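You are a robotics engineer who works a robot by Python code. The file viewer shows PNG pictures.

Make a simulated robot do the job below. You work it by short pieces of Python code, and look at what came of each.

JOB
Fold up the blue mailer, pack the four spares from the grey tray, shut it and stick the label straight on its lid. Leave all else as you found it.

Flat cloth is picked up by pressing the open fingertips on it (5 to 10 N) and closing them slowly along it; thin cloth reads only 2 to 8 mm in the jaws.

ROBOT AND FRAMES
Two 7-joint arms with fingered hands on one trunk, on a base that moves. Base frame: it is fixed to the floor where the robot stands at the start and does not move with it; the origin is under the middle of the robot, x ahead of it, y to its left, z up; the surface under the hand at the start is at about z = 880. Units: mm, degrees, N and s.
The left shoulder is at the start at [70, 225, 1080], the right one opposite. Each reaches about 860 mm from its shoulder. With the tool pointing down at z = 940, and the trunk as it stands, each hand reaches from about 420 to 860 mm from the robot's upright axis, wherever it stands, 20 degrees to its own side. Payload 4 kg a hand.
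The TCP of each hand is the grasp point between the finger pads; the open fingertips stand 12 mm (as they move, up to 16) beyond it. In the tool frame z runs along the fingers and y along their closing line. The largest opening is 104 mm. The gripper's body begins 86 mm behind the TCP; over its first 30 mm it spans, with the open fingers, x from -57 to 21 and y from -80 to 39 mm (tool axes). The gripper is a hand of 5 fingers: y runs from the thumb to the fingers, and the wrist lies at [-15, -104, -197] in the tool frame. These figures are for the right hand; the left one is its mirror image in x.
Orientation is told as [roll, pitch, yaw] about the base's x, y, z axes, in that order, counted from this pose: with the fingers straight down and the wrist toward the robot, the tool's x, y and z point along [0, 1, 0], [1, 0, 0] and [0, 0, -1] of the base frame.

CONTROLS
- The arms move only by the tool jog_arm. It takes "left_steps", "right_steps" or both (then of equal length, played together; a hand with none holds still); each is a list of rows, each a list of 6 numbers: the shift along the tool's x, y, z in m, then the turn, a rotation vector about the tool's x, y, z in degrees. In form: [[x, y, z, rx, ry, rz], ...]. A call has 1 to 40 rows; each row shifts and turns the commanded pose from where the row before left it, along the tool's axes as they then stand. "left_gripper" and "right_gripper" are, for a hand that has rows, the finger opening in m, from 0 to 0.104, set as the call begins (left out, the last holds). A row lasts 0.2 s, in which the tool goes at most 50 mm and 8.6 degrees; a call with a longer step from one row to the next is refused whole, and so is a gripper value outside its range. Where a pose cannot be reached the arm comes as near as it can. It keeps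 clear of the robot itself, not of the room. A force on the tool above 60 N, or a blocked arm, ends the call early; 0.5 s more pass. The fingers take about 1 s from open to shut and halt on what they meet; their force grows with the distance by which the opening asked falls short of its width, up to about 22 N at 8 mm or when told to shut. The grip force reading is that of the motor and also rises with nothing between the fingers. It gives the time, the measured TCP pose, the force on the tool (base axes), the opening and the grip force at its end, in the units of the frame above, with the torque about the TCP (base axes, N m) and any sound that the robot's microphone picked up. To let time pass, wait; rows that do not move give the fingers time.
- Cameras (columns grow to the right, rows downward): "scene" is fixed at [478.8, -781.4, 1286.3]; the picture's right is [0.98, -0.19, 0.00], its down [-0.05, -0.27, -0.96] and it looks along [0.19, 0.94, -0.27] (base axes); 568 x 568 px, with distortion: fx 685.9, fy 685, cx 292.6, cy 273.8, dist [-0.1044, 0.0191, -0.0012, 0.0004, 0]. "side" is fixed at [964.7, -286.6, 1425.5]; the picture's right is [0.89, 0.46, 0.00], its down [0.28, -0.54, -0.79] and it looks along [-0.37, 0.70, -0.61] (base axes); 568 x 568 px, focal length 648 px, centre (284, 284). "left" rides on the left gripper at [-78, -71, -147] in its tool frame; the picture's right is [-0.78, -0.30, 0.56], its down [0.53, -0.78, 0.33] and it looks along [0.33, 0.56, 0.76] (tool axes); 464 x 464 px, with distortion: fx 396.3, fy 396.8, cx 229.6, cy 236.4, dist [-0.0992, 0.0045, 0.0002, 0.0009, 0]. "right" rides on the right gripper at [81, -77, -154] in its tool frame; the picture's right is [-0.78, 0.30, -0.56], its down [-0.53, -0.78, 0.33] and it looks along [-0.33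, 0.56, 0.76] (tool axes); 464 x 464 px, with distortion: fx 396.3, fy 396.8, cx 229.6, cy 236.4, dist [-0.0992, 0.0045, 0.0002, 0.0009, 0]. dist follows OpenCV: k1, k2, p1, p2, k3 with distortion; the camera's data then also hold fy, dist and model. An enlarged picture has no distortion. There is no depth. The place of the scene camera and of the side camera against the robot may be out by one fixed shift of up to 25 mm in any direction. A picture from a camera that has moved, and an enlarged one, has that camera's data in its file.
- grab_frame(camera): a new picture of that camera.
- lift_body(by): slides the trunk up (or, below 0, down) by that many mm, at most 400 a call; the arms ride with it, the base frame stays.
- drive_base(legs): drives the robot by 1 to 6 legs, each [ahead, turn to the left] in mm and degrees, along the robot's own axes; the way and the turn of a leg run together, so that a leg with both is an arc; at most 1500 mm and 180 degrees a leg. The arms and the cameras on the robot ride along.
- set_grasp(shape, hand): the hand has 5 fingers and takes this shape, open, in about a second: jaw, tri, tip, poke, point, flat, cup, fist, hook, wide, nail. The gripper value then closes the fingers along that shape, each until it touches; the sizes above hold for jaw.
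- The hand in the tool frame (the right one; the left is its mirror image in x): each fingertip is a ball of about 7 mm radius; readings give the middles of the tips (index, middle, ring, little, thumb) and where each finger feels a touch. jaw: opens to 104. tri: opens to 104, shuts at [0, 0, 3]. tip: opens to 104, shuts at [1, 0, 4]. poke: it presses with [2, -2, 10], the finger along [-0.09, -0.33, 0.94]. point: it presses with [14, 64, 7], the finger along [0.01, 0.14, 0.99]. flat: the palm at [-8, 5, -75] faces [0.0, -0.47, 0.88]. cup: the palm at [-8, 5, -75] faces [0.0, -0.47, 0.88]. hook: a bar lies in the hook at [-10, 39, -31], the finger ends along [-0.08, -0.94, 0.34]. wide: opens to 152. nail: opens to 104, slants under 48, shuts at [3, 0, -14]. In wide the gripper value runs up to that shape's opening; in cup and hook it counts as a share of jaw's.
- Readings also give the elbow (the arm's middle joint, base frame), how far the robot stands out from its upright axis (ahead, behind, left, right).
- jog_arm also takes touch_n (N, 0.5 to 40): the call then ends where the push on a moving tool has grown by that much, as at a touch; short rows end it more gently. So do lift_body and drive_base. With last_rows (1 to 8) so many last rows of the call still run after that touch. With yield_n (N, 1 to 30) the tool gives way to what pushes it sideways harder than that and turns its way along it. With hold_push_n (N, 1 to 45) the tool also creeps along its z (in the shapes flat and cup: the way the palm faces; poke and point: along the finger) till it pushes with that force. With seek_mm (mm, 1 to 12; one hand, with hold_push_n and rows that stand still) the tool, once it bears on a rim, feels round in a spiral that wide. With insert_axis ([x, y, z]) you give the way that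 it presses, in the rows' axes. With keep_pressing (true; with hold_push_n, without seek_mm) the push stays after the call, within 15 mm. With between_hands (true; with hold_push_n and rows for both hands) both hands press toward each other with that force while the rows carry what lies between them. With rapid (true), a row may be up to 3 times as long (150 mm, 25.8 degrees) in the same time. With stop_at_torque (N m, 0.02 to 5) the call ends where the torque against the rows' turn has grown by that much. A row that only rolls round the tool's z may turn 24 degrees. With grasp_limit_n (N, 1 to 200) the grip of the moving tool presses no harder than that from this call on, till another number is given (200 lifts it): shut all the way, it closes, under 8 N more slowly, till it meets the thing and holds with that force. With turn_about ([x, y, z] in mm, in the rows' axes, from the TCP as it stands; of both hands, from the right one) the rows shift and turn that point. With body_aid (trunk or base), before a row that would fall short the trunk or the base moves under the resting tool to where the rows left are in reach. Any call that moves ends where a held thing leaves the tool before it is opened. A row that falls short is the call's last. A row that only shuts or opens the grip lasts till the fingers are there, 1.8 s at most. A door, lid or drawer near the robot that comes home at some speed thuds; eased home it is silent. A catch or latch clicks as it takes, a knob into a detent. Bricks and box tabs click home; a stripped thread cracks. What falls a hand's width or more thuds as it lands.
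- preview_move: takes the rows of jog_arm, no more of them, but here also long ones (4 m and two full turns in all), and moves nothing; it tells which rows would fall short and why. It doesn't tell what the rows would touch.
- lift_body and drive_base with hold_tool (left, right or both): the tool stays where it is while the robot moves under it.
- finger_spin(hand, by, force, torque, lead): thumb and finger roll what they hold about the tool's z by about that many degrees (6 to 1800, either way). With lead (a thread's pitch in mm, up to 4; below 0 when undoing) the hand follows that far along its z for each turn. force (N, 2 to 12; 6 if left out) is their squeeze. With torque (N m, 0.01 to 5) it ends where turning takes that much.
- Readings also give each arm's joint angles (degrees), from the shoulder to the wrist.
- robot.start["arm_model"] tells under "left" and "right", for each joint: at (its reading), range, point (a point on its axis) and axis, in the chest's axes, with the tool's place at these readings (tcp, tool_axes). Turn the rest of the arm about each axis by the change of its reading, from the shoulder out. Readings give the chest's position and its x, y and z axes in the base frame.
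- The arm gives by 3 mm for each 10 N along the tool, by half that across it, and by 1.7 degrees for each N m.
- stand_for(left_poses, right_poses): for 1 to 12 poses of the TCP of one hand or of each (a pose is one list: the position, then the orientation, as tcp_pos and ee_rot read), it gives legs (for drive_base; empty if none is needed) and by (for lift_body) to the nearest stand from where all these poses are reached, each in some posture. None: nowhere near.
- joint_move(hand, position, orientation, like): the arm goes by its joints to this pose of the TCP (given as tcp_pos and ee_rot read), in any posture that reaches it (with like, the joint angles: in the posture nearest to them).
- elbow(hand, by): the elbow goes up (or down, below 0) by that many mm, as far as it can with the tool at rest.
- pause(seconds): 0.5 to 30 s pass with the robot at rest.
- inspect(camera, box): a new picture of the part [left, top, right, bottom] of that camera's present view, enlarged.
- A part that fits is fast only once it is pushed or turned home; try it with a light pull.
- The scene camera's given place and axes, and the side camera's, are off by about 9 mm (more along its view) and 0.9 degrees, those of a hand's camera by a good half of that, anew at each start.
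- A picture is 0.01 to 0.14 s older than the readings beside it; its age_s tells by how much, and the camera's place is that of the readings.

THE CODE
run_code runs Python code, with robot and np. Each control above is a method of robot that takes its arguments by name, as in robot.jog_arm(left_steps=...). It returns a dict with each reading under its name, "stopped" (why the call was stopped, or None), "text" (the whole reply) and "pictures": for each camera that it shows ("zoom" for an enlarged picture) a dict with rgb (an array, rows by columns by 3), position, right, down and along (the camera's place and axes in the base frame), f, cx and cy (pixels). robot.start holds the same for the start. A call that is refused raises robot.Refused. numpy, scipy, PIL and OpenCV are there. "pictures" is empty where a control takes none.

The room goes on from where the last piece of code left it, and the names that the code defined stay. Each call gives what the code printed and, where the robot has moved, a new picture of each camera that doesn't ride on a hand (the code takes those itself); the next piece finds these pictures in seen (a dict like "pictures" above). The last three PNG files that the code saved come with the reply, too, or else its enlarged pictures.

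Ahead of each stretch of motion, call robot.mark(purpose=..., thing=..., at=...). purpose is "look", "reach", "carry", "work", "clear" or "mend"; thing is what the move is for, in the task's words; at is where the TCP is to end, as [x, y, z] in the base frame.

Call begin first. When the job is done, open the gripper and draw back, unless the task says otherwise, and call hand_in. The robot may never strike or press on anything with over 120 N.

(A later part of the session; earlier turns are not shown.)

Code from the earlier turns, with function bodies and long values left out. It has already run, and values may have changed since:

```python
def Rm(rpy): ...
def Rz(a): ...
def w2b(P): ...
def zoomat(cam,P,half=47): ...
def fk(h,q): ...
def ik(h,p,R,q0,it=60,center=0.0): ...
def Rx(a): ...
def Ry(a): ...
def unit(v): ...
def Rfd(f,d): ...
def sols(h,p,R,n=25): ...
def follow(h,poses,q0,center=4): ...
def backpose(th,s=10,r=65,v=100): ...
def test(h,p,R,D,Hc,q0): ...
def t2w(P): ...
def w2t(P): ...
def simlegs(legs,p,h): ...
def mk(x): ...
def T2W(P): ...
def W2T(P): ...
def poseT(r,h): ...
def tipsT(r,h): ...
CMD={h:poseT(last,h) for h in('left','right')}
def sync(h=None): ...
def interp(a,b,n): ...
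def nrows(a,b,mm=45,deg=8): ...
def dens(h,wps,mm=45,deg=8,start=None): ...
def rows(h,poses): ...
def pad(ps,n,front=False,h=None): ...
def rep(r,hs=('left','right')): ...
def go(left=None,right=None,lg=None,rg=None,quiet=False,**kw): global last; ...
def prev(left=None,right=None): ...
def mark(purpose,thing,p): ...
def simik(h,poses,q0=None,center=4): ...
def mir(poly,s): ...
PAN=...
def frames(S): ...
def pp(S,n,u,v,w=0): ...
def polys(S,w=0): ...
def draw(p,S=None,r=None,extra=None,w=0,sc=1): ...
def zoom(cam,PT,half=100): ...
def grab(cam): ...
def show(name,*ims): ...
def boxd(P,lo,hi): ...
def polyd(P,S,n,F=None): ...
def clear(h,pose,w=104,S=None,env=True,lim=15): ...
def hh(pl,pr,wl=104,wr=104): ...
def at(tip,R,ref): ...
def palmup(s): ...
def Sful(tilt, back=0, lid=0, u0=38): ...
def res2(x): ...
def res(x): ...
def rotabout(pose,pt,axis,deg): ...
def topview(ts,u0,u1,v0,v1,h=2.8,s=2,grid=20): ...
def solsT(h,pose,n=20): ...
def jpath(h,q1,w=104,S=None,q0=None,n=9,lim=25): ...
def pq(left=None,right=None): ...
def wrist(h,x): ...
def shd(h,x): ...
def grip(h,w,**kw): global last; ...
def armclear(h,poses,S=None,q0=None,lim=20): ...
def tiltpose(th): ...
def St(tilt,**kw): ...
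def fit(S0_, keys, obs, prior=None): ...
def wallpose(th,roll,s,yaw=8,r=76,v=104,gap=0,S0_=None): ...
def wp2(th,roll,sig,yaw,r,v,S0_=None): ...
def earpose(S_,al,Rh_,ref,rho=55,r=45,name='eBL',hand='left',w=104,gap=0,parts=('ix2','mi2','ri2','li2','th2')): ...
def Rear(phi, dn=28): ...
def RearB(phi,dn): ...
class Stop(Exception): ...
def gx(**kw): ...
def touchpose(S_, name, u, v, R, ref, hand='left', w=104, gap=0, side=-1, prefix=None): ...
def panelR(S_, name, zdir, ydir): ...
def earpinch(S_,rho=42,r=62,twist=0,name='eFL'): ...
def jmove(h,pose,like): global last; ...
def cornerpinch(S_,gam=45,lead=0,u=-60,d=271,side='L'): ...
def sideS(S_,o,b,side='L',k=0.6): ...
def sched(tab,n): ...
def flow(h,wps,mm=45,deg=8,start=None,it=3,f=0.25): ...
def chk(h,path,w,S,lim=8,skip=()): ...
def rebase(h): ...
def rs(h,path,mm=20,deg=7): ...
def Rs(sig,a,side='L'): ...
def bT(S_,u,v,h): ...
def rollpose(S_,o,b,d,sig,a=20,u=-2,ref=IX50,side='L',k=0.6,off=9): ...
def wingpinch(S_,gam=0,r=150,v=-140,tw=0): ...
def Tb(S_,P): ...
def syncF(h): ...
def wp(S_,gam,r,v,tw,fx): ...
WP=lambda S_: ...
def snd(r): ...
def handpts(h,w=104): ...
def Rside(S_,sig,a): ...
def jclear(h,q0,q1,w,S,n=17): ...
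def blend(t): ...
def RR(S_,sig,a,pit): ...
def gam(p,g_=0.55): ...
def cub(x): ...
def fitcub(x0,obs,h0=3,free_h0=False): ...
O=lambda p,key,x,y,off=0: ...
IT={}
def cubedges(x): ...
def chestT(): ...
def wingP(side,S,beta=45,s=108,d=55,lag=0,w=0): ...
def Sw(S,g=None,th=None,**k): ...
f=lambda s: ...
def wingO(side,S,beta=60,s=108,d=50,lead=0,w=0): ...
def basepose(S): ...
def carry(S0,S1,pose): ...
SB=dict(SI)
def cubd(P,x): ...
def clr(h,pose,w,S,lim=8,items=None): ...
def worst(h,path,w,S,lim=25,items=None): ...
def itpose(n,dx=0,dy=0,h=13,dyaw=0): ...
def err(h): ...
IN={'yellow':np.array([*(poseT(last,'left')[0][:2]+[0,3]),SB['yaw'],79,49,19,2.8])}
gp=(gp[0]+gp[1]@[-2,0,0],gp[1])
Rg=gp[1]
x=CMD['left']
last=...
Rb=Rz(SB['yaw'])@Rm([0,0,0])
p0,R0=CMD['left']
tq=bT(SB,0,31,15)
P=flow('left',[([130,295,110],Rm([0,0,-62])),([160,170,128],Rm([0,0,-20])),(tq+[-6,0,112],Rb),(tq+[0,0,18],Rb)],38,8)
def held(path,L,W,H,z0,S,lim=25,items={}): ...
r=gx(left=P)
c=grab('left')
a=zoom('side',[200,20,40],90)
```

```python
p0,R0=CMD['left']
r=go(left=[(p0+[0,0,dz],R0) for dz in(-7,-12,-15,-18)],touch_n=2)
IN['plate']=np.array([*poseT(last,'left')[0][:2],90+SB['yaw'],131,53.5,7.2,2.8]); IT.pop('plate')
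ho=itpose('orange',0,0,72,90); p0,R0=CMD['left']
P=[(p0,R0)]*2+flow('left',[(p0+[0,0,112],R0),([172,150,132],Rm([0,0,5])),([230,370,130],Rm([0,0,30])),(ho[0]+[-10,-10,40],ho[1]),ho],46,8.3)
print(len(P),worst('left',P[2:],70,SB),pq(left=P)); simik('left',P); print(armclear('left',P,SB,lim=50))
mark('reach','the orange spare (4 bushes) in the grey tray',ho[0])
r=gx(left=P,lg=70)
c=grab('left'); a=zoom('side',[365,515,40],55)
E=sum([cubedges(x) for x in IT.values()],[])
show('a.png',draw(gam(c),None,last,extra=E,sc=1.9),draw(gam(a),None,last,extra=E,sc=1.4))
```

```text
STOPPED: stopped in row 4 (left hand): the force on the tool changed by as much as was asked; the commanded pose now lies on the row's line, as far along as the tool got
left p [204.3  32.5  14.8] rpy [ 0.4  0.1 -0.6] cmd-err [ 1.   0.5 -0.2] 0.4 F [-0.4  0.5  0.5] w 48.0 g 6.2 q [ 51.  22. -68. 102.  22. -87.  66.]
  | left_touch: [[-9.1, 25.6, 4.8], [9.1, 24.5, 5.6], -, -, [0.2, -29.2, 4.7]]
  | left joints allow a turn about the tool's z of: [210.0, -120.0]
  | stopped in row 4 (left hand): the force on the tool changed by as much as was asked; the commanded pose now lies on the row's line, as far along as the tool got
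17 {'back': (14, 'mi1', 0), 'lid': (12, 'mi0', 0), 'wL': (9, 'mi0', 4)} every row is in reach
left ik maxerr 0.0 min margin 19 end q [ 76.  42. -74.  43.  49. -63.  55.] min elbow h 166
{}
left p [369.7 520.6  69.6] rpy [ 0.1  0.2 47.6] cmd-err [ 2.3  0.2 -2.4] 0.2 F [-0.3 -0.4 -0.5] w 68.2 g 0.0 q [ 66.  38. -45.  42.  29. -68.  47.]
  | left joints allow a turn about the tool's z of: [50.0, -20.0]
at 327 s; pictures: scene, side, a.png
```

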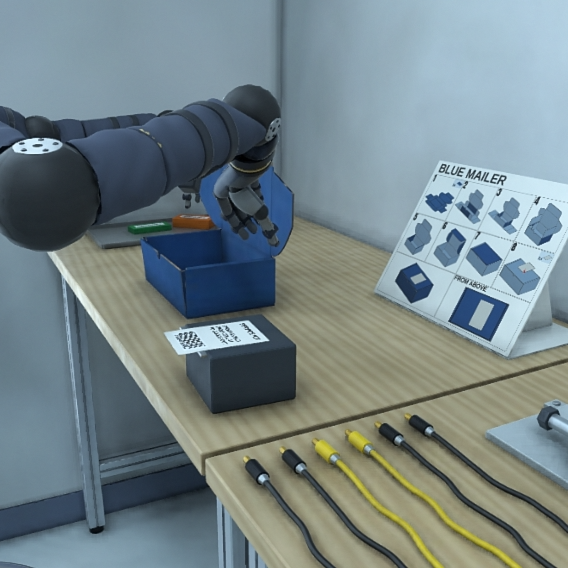

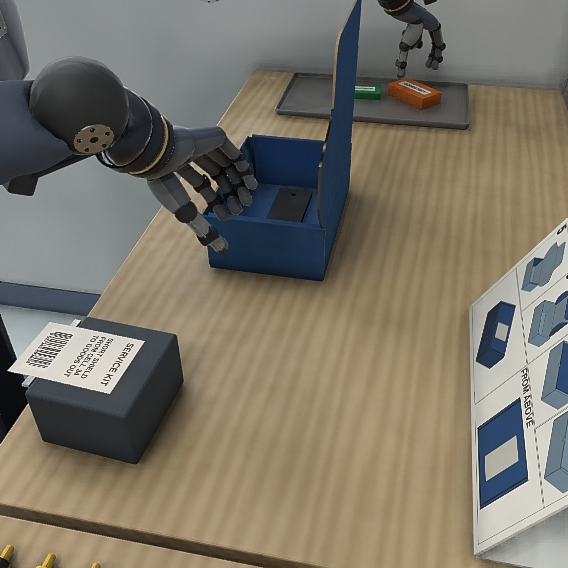

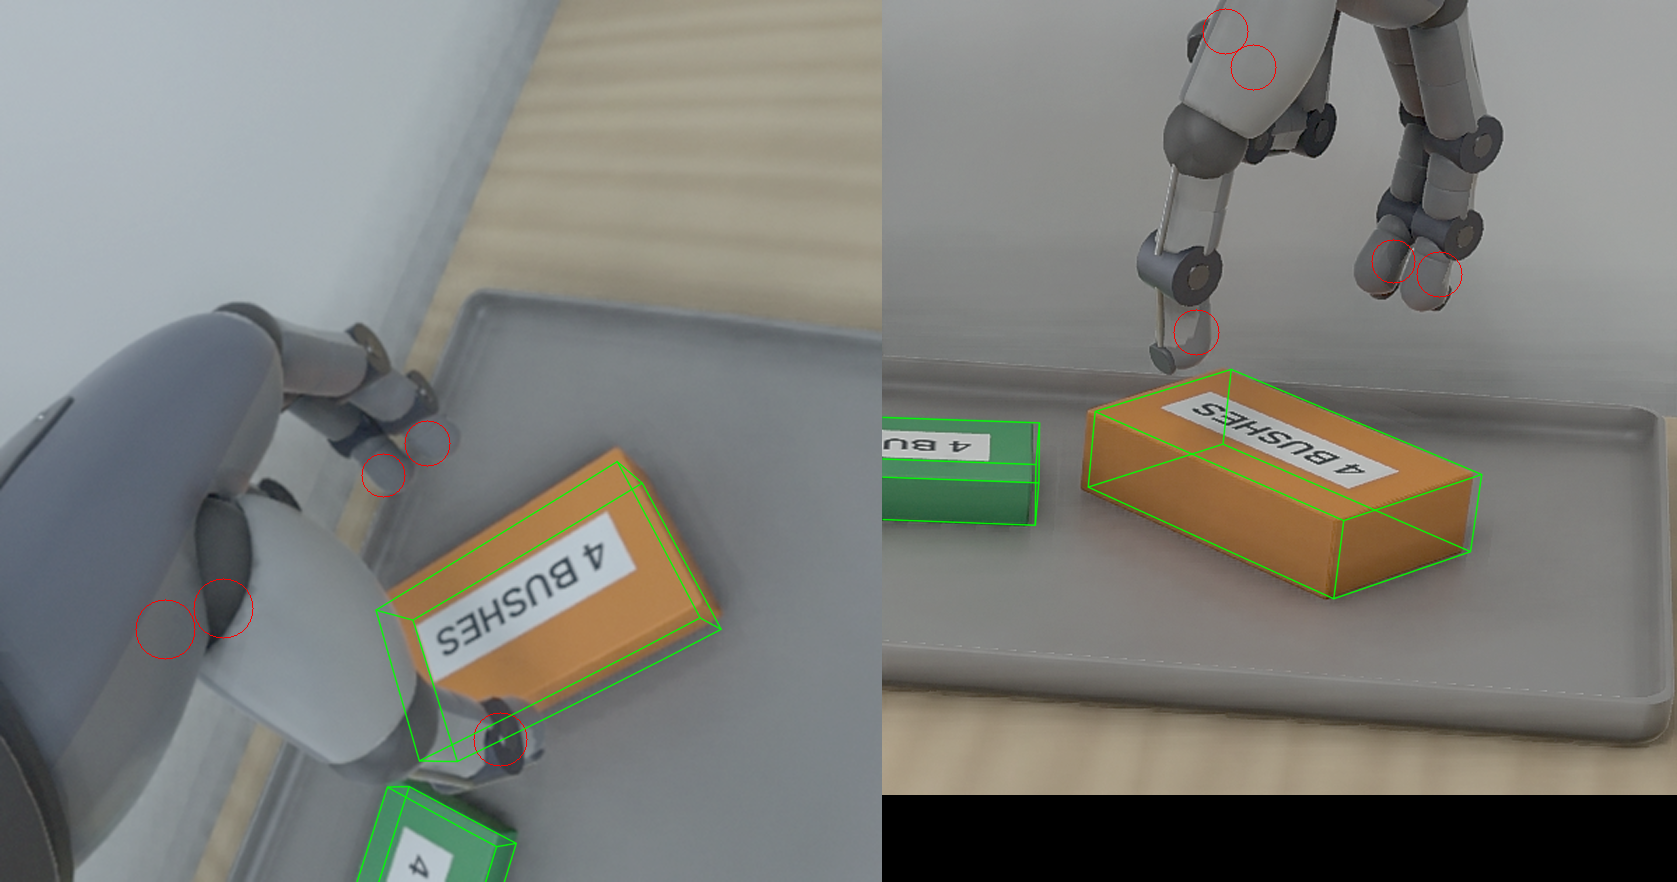

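```python
p0,R0=CMD['left']; p1=p0+R0@[0,2,0]
r=gx(left=[(p1+[0,0,dz],R0) for dz in(-22,-42,-50)],lg=74)
r=grip('left',0,grasp_limit_n=12); hg=poseT(last,'left')[0][2]
t=r['left_touch']; assert t[0] and t[1] and t[4] and 45<r['left_gripper_width']<56
p0,R0=CMD['left']; hz=hg-2+10+0.5; to=bT(SB,1,33,hz)
P=flow('left',[(p0+[-8,-6,80],R0),([215,360,135],Rm([0,0,26])),([168,160,138],Rm([0,0,4])),(to+[-8,0,105],Rb),(to+[0,0,16],Rb)],45,8)
print(len(P),worst('left',P[1:],54,SB,items=IN),held(P,99,54,23,-7,SB),pq(left=P))
mark('carry','the orange spare (4 bushes) into the mailer',to)
r=gx(left=P)
c=grab('left'); a=zoom('side',[200,20,40],90)
show('a.png',draw(gam(c),None,last,sc=1.7),draw(gam(a),None,last,sc=1.3)); print(hg,hz)
```

```text
left p [368.9 519.5  20.8] rpy [ 0.   0.2 47.5] cmd-err [ 0.2 -2.3 -1.2] 0.2 F [-0.4  0.   0.2] w 71.5 g 0.1 q [ 63.  35. -45.  36.  28. -61.  48.]
  | left joints allow a turn about the tool's z of: [50.0, -20.0]
left p [368.9 519.5  21. ] rpy [ 0.   0.2 47.5] cmd-err [ 0.2 -2.3 -1. ] 0.2 F [-0.8  0.  -0.2] w 51.0 g 12.3 q [ 63.  35. -45.  36.  28. -61.  48.]
  | left_touch: [[-8.2, 25.7, 4.9], [9.2, 26.1, 4.0], -, -, [-0.3, -28.8, 3.1]]
  | left joints allow a turn about the tool's z of: [50.0, -20.0]
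16 {'wL': (18, 'mi0', 9), 'lid': (15, 'mi0', 14), 'back': (15, 'mi0', 14), 'plate': (25, 'mi2', 14)} {} every row is in reach
left p [201.7  32.1  44.1] rpy [-0.3  0.  -0.4] cmd-err [-2.6 -1.9 -1.4] 0.3 F [ 0.1 -0.7 -1.4] w 48.3 g 11.8 q [ 53.  22. -65. 104.  24. -90.  65.]
  | left_touch: [[-8.8, 26.1, 4.1], [9.0, 26.8, 4.1], -, -, [0.0, -28.9, 3.2]]
  | left joints allow a turn about the tool's z of: [210.0, -110.0]
21.0 29.5
at 334 s; pictures: scene, side, a.png
```

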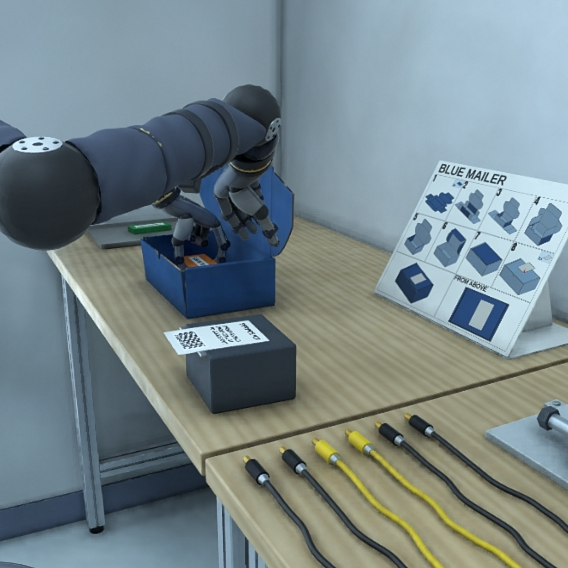

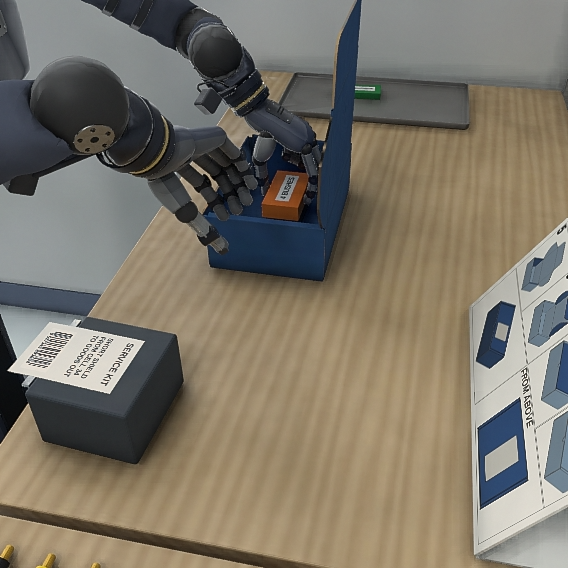

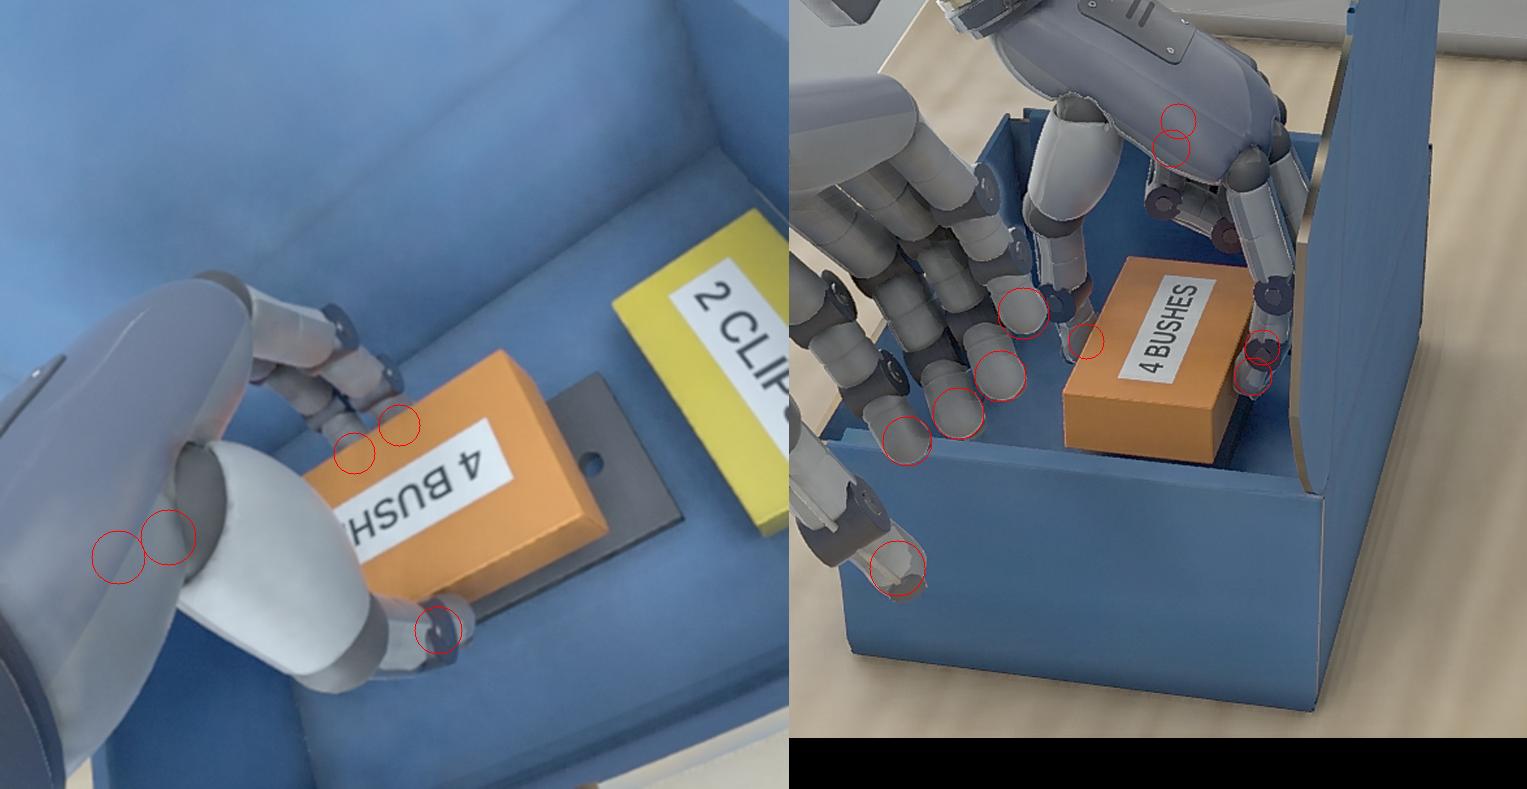

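```python
p0,R0=CMD['left']; p0=p0+[1.5,0,0]
r=go(left=[(p0+[0,0,dz],R0) for dz in(-8,-13,-16,-19)],touch_n=2.5)
IN['orange']=np.array([*poseT(last,'left')[0][:2],90+SB['yaw'],99,54,22.6,10]); IT.pop('orange')
IT['green'][:2]+=[1,2]
hgp=itpose('green',0,0,66,90); p0,R0=CMD['left']
P=[(p0,R0)]*2+flow('left',[(p0+[-2,0,98],R0),([168,150,132],Rm([0,0,14])),([205,370,128],Rm([0,0,60])),(hgp[0]+[-4,-12,40],hgp[1]),hgp],46,8.4)
print(len(P),worst('left',P[2:],66,SB,items={}),pq(left=P)); simik('left',P); print(armclear('left',P,SB,lim=50))
```

```text
STOPPED: stopped in row 4 (left hand): the force on the tool changed by as much as was asked; the commanded pose now lies on the row's line, as far along as the tool got
left p [203.1  33.4  26.8] rpy [-0.3  0.1 -0.4] cmd-err [-2.7 -0.6  0.3] 0.3 F [ 0.1 -0.5  0.2] w 48.0 g 12.4 q [ 51.  22. -66. 103.  22. -88.  65.]
  | left_touch: [[-9.2, 27.0, 3.8], [9.4, 25.7, 4.1], -, -, [-0.1, -27.5, 2.5]]
  | left joints allow a turn about the tool's z of: [210.0, -120.0]
  | stopped in row 4 (left hand): the force on the tool changed by as much as was asked; the commanded pose now lies on the row's line, as far along as the tool got
17 {'back': (20, 'mi1', 0), 'lid': (15, 'mi0', 0)} every row is in reach
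left ik maxerr 0.0 min margin 16 end q [ 84.  52. -97.  66.  57. -91. 112.] min elbow h 167
{}
at 336 s; pictures: scene, side
```

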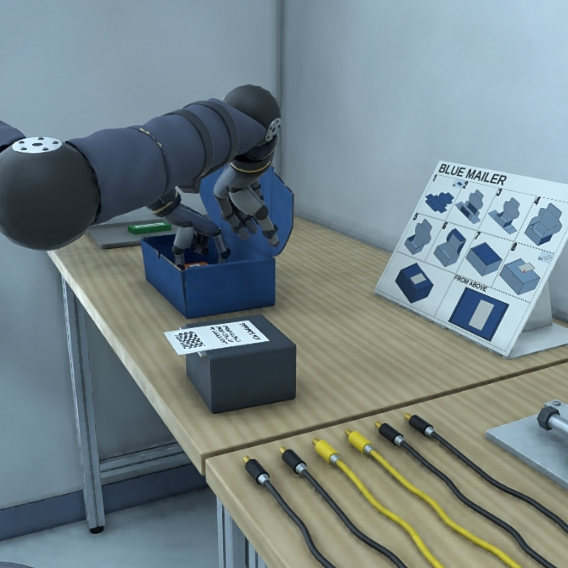

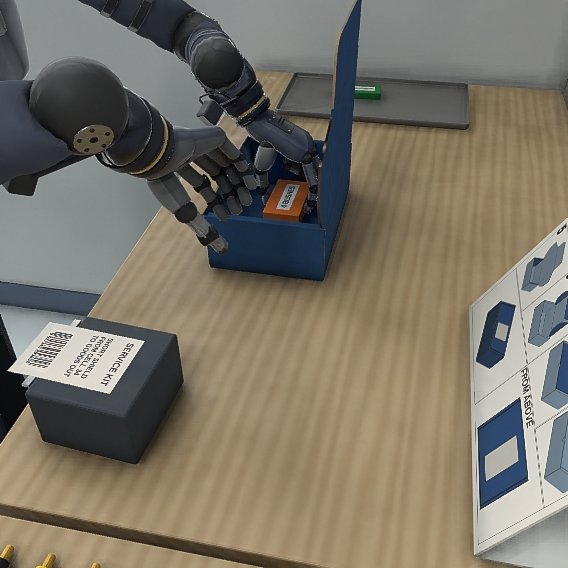

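```python
mark('reach','the green spare (4 buttons) in the grey tray',hgp[0])
r=gx(left=P,lg=66); print(r['left_fingertips'])
c=grab('left'); a=zoom('scene',[250,515,30],45)
E=sum([cubedges(x) for x in IT.values()],[])
show('a.png',draw(gam(c),None,last,extra=E,sc=1.9),draw(gam(a),None,last,extra=E,sc=1.4))
```

```text
left p [253.  523.1  70. ] rpy [ 0.1 -0.4 94.7] cmd-err [ 3.1 -0.4  4. ] 0.5 F [-0.5  0.2  0.5] w 66.3 g 0.1 q [  55.   44.  -40.   65.   20. -105.   94.]
  | left joints allow a turn about the tool's z of: [150.0, -40.0]
[[-8.8, 40.3, 3.7], [9.3, 39.3, 4.2], [25.1, -7.0, -56.1], [35.4, -7.8, -61.9], [0.4, -40.4, 2.7]]
at 341 s; pictures: scene, side, a.png
```

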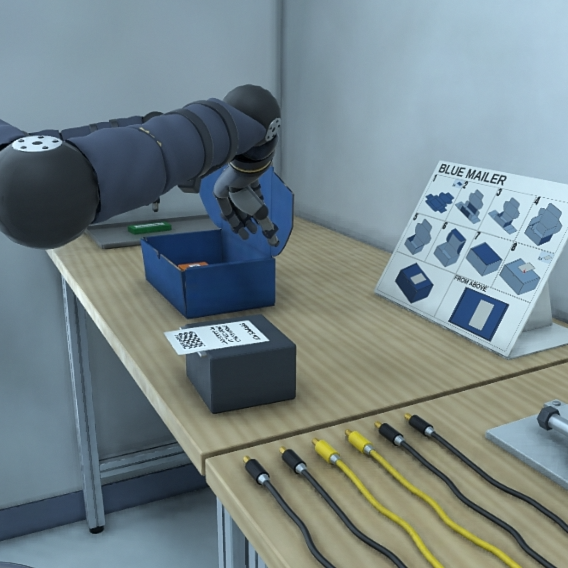

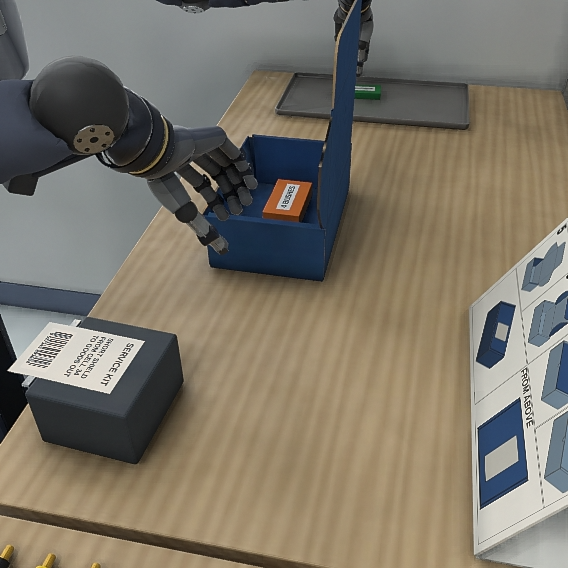

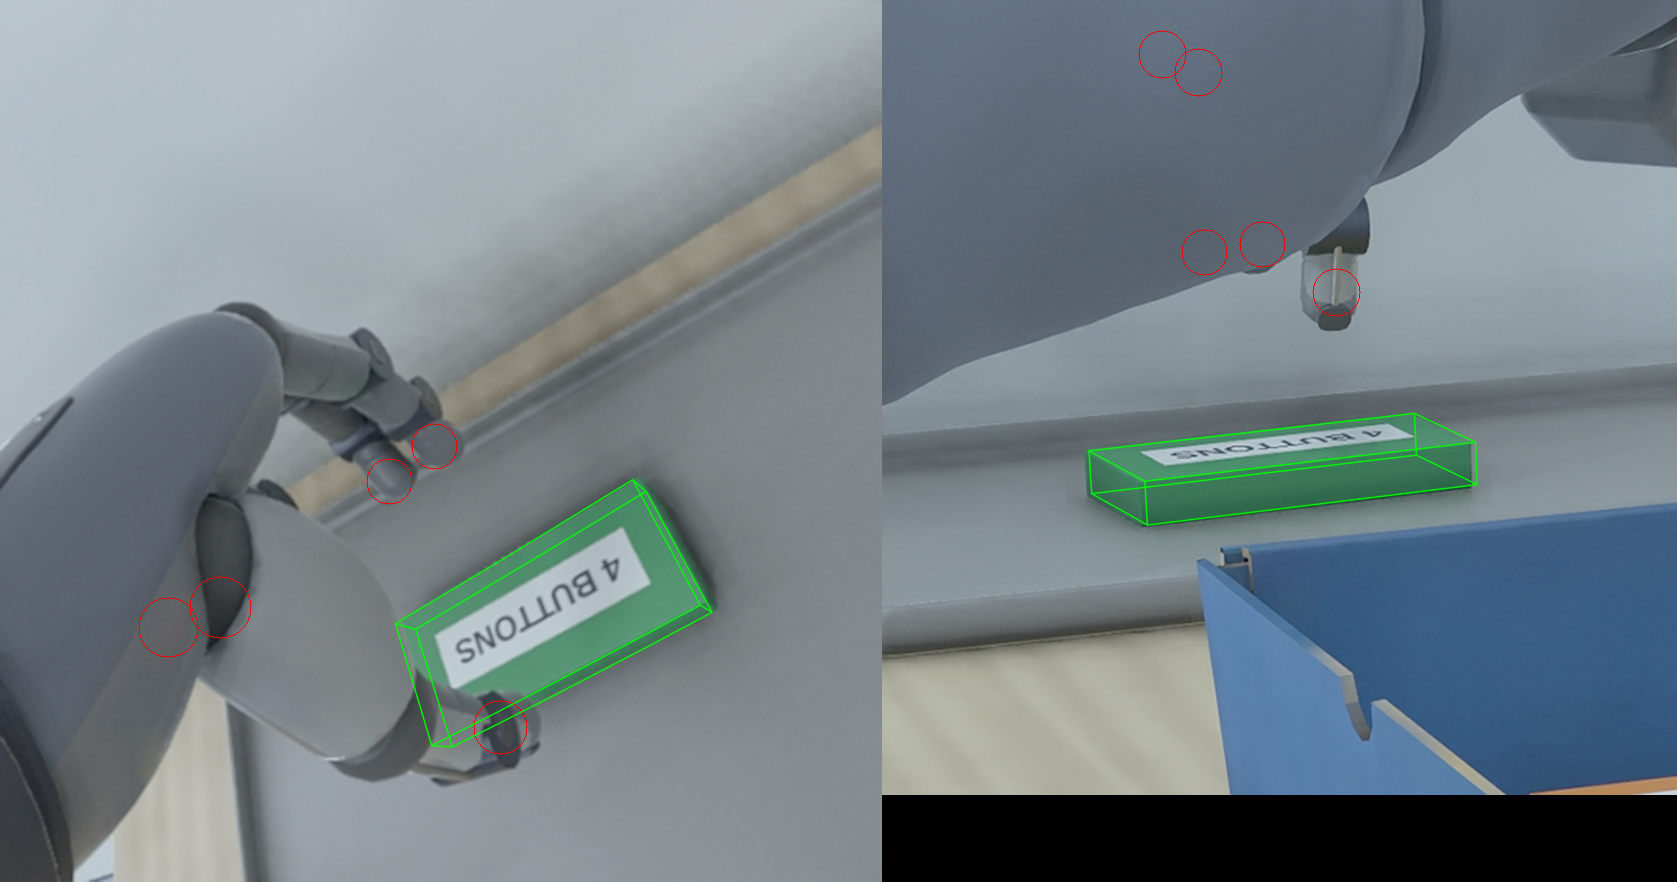

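```python
p0,R0=CMD['left']; p1=p0+[-2,0,0]
r=gx(left=[(p1+[0,0,dz],R0) for dz in(-24,-42)],quiet=True)
hnow=poseT(last,'left')[0][2]; p1=CMD['left'][0]; dzf=14.6-hnow
r=go(left=[(p1+[0,0,dzf*t],R0) for t in(0.5,0.8,1)],touch_n=2.5)
r=grip('left',0,grasp_limit_n=10); hg=poseT(last,'left')[0][2]
t=r['left_touch']; print(r['left_fingertips']); assert t[0] and t[1] and t[4] and 36<r['left_gripper_width']<48
assert max(t[i][2]-r['left_fingertips'][i][2] for i in(0,1,4))<2.6
p0,R0=CMD['left']; hz=hg-3+10+22.6; to=bT(SB,1,33,hz)
P=flow('left',[(p0+[-4,-8,80],R0),([205,370,135],Rm([0,0,58])),([168,160,138],Rm([0,0,12])),(to+[-8,0,95],Rb),(to+[0,0,14],Rb)],45,8.3)
print(len(P),worst('left',P[1:],46,SB,items=IN),held(P,99,45,13,-1,SB),pq(left=P))
mark('carry','the green spare (4 buttons) into the mailer',to)
r=gx(left=P)
c=grab('left'); a=zoom('side',[200,20,40],90)
show('a.png',draw(gam(c),None,last,sc=1.7),draw(gam(a),None,last,sc=1.3)); print(hg,hz)
```

```text
left p [250.4 523.4  14.8] rpy [ 0.1 -0.4 94.7] cmd-err [ 2.6 -0.1  3.6] 0.5 F [-0.6 -0.9  0.6] w 66.3 g 0.0 q [ 52.  43. -42.  62.  20. -99.  98.]
  | left joints allow a turn about the tool's z of: [150.0, -40.0]
left p [250.5 523.3  15. ] rpy [-0.  -0.3 94.7] cmd-err [ 2.7 -0.2  3.8] 0.4 F [1.  0.3 1.6] w 53.2 g 0.0 q [ 52.  43. -42.  62.  20. -99.  98.]
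  | left_touch: [-, -, -, -, [-2.8, -40.1, 13.1]]
  | left joints allow a turn about the tool's z of: [150.0, -40.0]
[[-8.7, 32.2, 4.4], [9.6, 32.5, 3.4], [25.1, -7.0, -56.1], [35.4, -7.8, -61.9], [0.6, -36.3, 2.8]]
Traceback (most recent call last):
  File "code186", line 6, in <module>
    t=r['left_touch']; print(r['left_fingertips']); assert t[0] and t[1] and t[4] and 36<r['left_gripper_width']<48
                                                           ^^^^^^^^^^^^^^^^^^^^^^^^^^^^^^^^^^^^^^^^^^^^^^^^^^^^^^^^
AssertionError
at 344 s; pictures: scene, side
```

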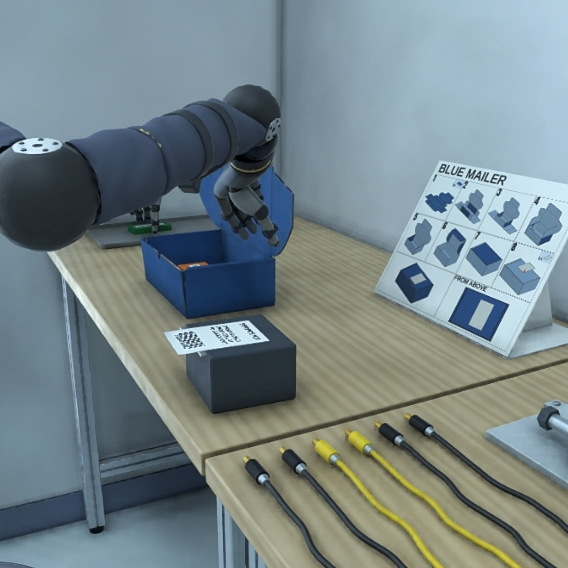

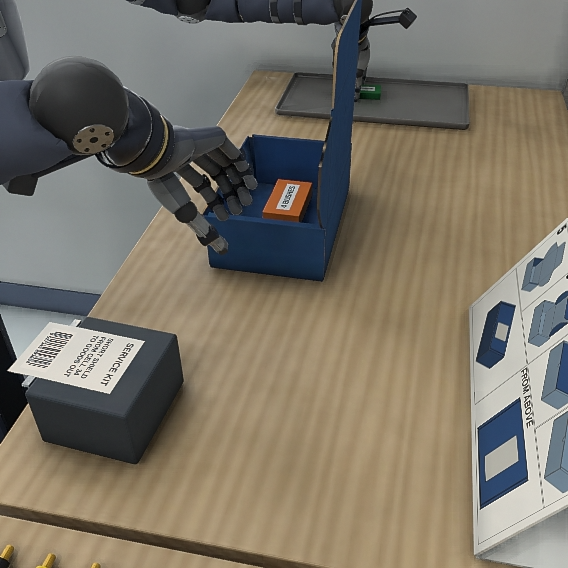

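```python
r=robot.pause(seconds=0.5); last=r; rep(r,['left']); print(r['left_fingertips'])
c=zoom('left',[250,523,10],140); show('a.png',draw(gam(c),None,last,sc=1.5))
```

```text
left p [250.3 523.5  15.1] rpy [ 0.1 -0.4 94.6] cmd-err [ 2.5 -0.1  3.9] 0.6 F [-0.2  0.2 -0.6] w 40.0 g 9.8 q [ 52.  43. -42.  62.  20. -99.  98.]
  | left_touch: [[-8.7, 19.5, 4.3], [9.1, 19.6, 4.0], -, -, [0.6, -25.6, 4.7]]
[[-9.6, 25.1, 3.5], [9.0, 24.6, 4.5], [25.4, -6.9, -56.3], [36.3, -7.6, -64.3], [0.3, -31.3, 3.5]]
at 345 s; pictures: scene, side, a.png
```

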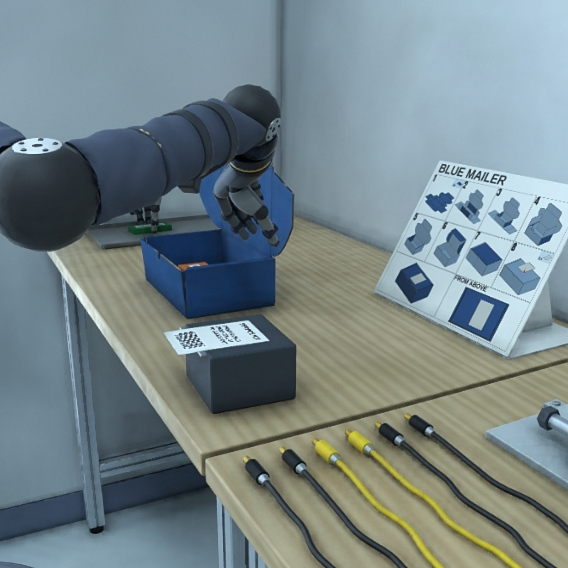

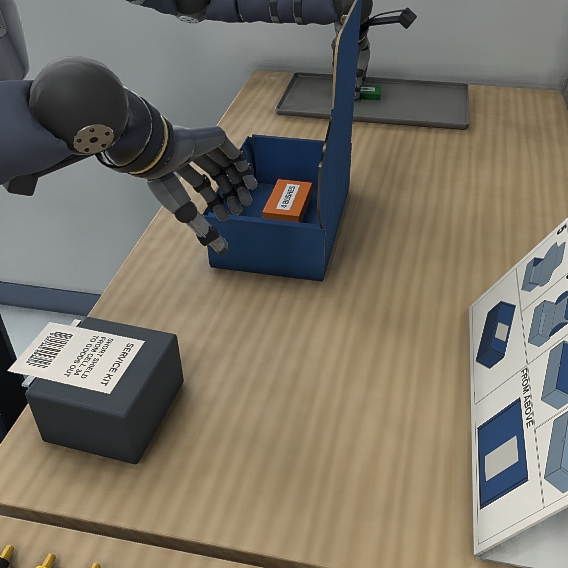

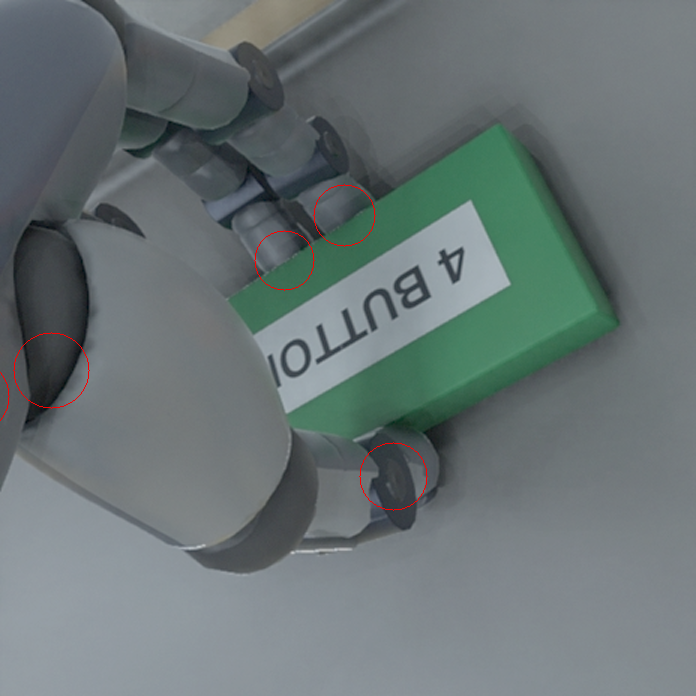

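```python
hg=poseT(last,'left')[0][2]
p0,R0=CMD['left']; hz=hg-3+8+22.6; to=bT(SB,3,33,hz)
P=flow('left',[(p0+[-4,-8,80],R0),([205,370,135],Rm([0,0,58])),([168,160,138],Rm([0,0,12])),(to+[-8,0,95],Rb),(to+[0,0,16],Rb)],45,8.3)
print(len(P),worst('left',P[1:],46,SB,items=IN),held(P,99,45,13,-1,SB),pq(left=P))
mark('carry','the green spare (4 buttons) into the mailer',to)
r=gx(left=P)
c=grab('left'); a=zoom('side',[200,20,40],90)
show('a.png',draw(gam(c),None,last,sc=1.7),draw(gam(a),None,last,sc=1.3)); print(hg,hz)
```

```text
16 {'wL': (25, 'mi0', 10), 'lid': (14, 'mi0', 14), 'back': (16, 'mi0', 14), 'orange': (15, 'mi2', 14)} {} every row is in reach
left p [205.3  32.4  58.7] rpy [ 0.5 -0.3 -0.5] cmd-err [-1.  -1.5  0. ] 0.6 F [-0.1  0.6 -0.5] w 37.2 g 10.0 q [ 54.  21. -64. 104.  24. -93.  64.]
  | left_touch: [[-9.3, 19.3, 4.7], [8.8, 19.9, 3.9], -, -, [-0.4, -25.2, 3.0]]
  | left joints allow a turn about the tool's z of: [210.0, -110.0]
15.099999999999909 42.69999999999991
at 349 s; pictures: scene, side, a.png
```

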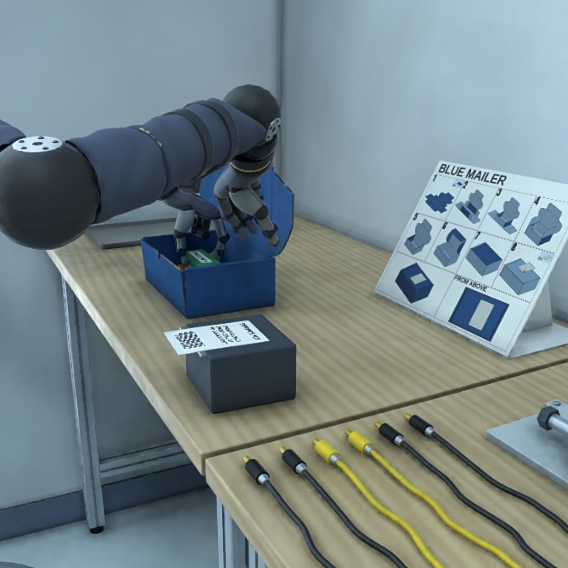

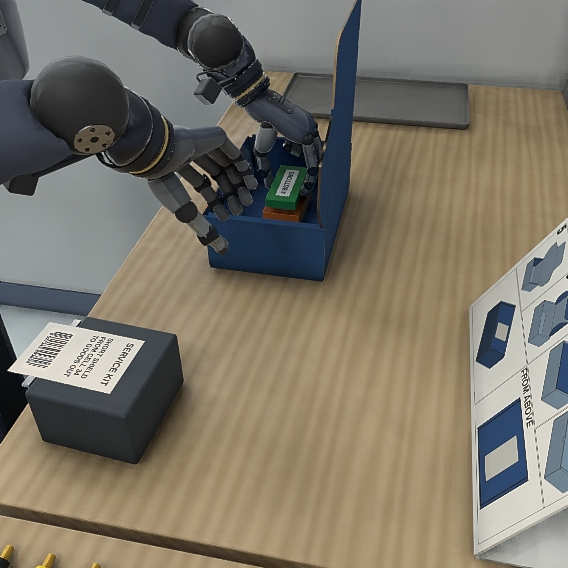

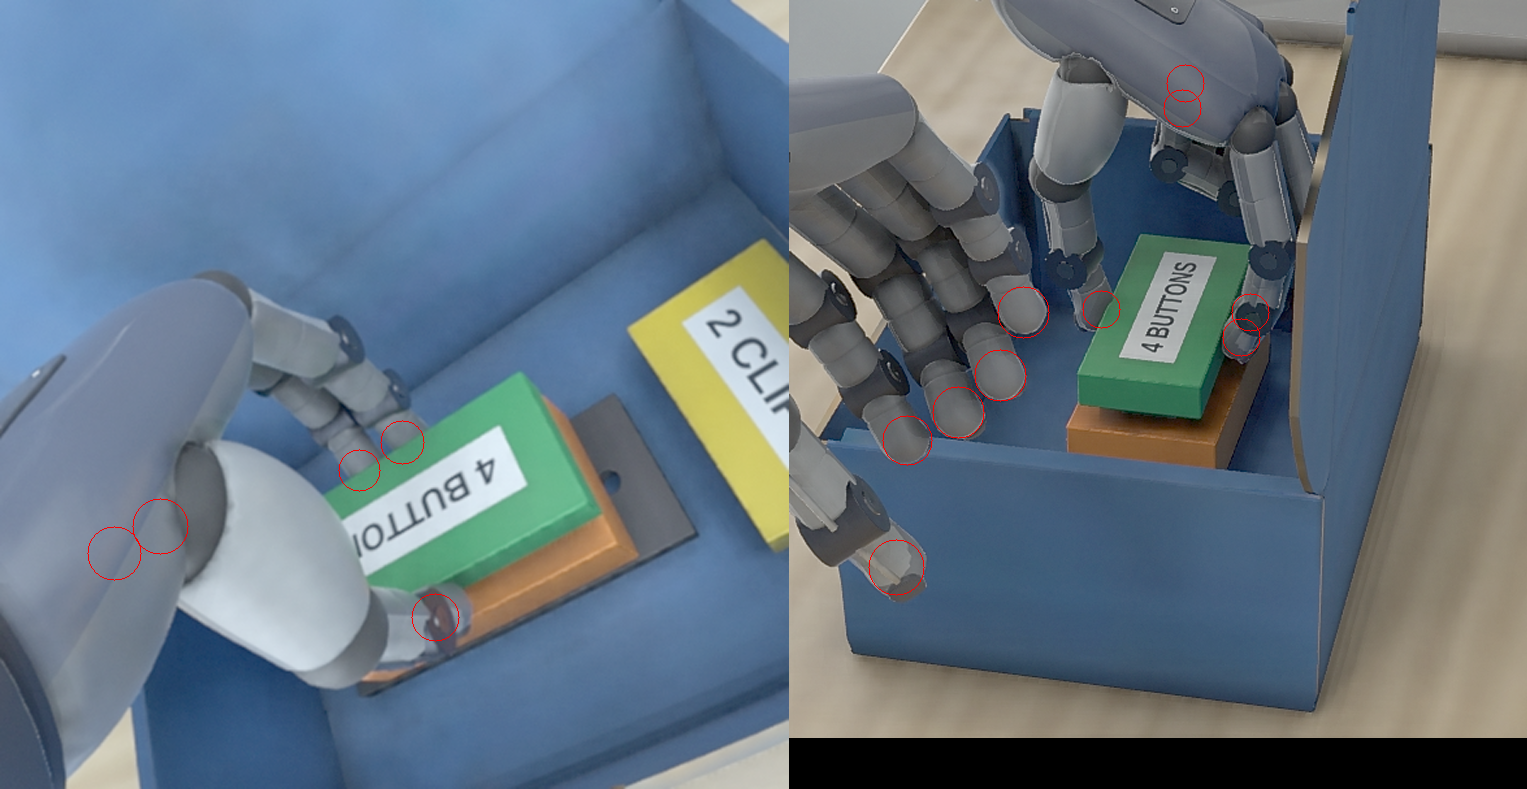

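```python
p0,R0=CMD['left']
r=go(left=[(p0+[0,0,dz],R0) for dz in(-7,-12,-15,-19)],touch_n=2.5)
IN['green']=np.array([*poseT(last,'left')[0][:2],90+SB['yaw'],99,45,12.5,32.6]); IT={}
a=zoom('side',[240,0,150],170); b=zoom('scene',[240,0,170],115); d=grab('right')
show('a.png',draw(gam(a),SB,None,sc=1.6),draw(gam(b),SB,None,sc=1.6)); show('b.png',draw(gam(d),SB,None,sc=2))
print(chestT()[0],last['trunk travel left (down, up)'])
```

```text
STOPPED: stopped in row 4 (left hand): the force on the tool changed by as much as was asked; the commanded pose now lies on the row's line, as far along as the tool got
left p [206.9  32.4  46.6] rpy [ 0.3 -0.1 -0.5] cmd-err [ 0.6 -1.6  6.9] 0.3 F [-0.5 -0.3 -0.9] w 37.4 g 9.7 q [ 52.  21. -64. 104.  23. -91.  64.]
  | left_touch: [[-8.7, 19.4, 2.8], [8.8, 19.3, 4.4], -, -, [0.6, -25.4, 2.5]]
  | left joints allow a turn about the tool's z of: [210.0, -40.0]
  | stopped in row 4 (left hand): the force on the tool changed by as much as was asked; the commanded pose now lies on the row's line, as far along as the tool got
[-343.6   -1.6  352.3] [-728.0, 212.0]
at 350 s; pictures: scene, side, a.png, b.png
```

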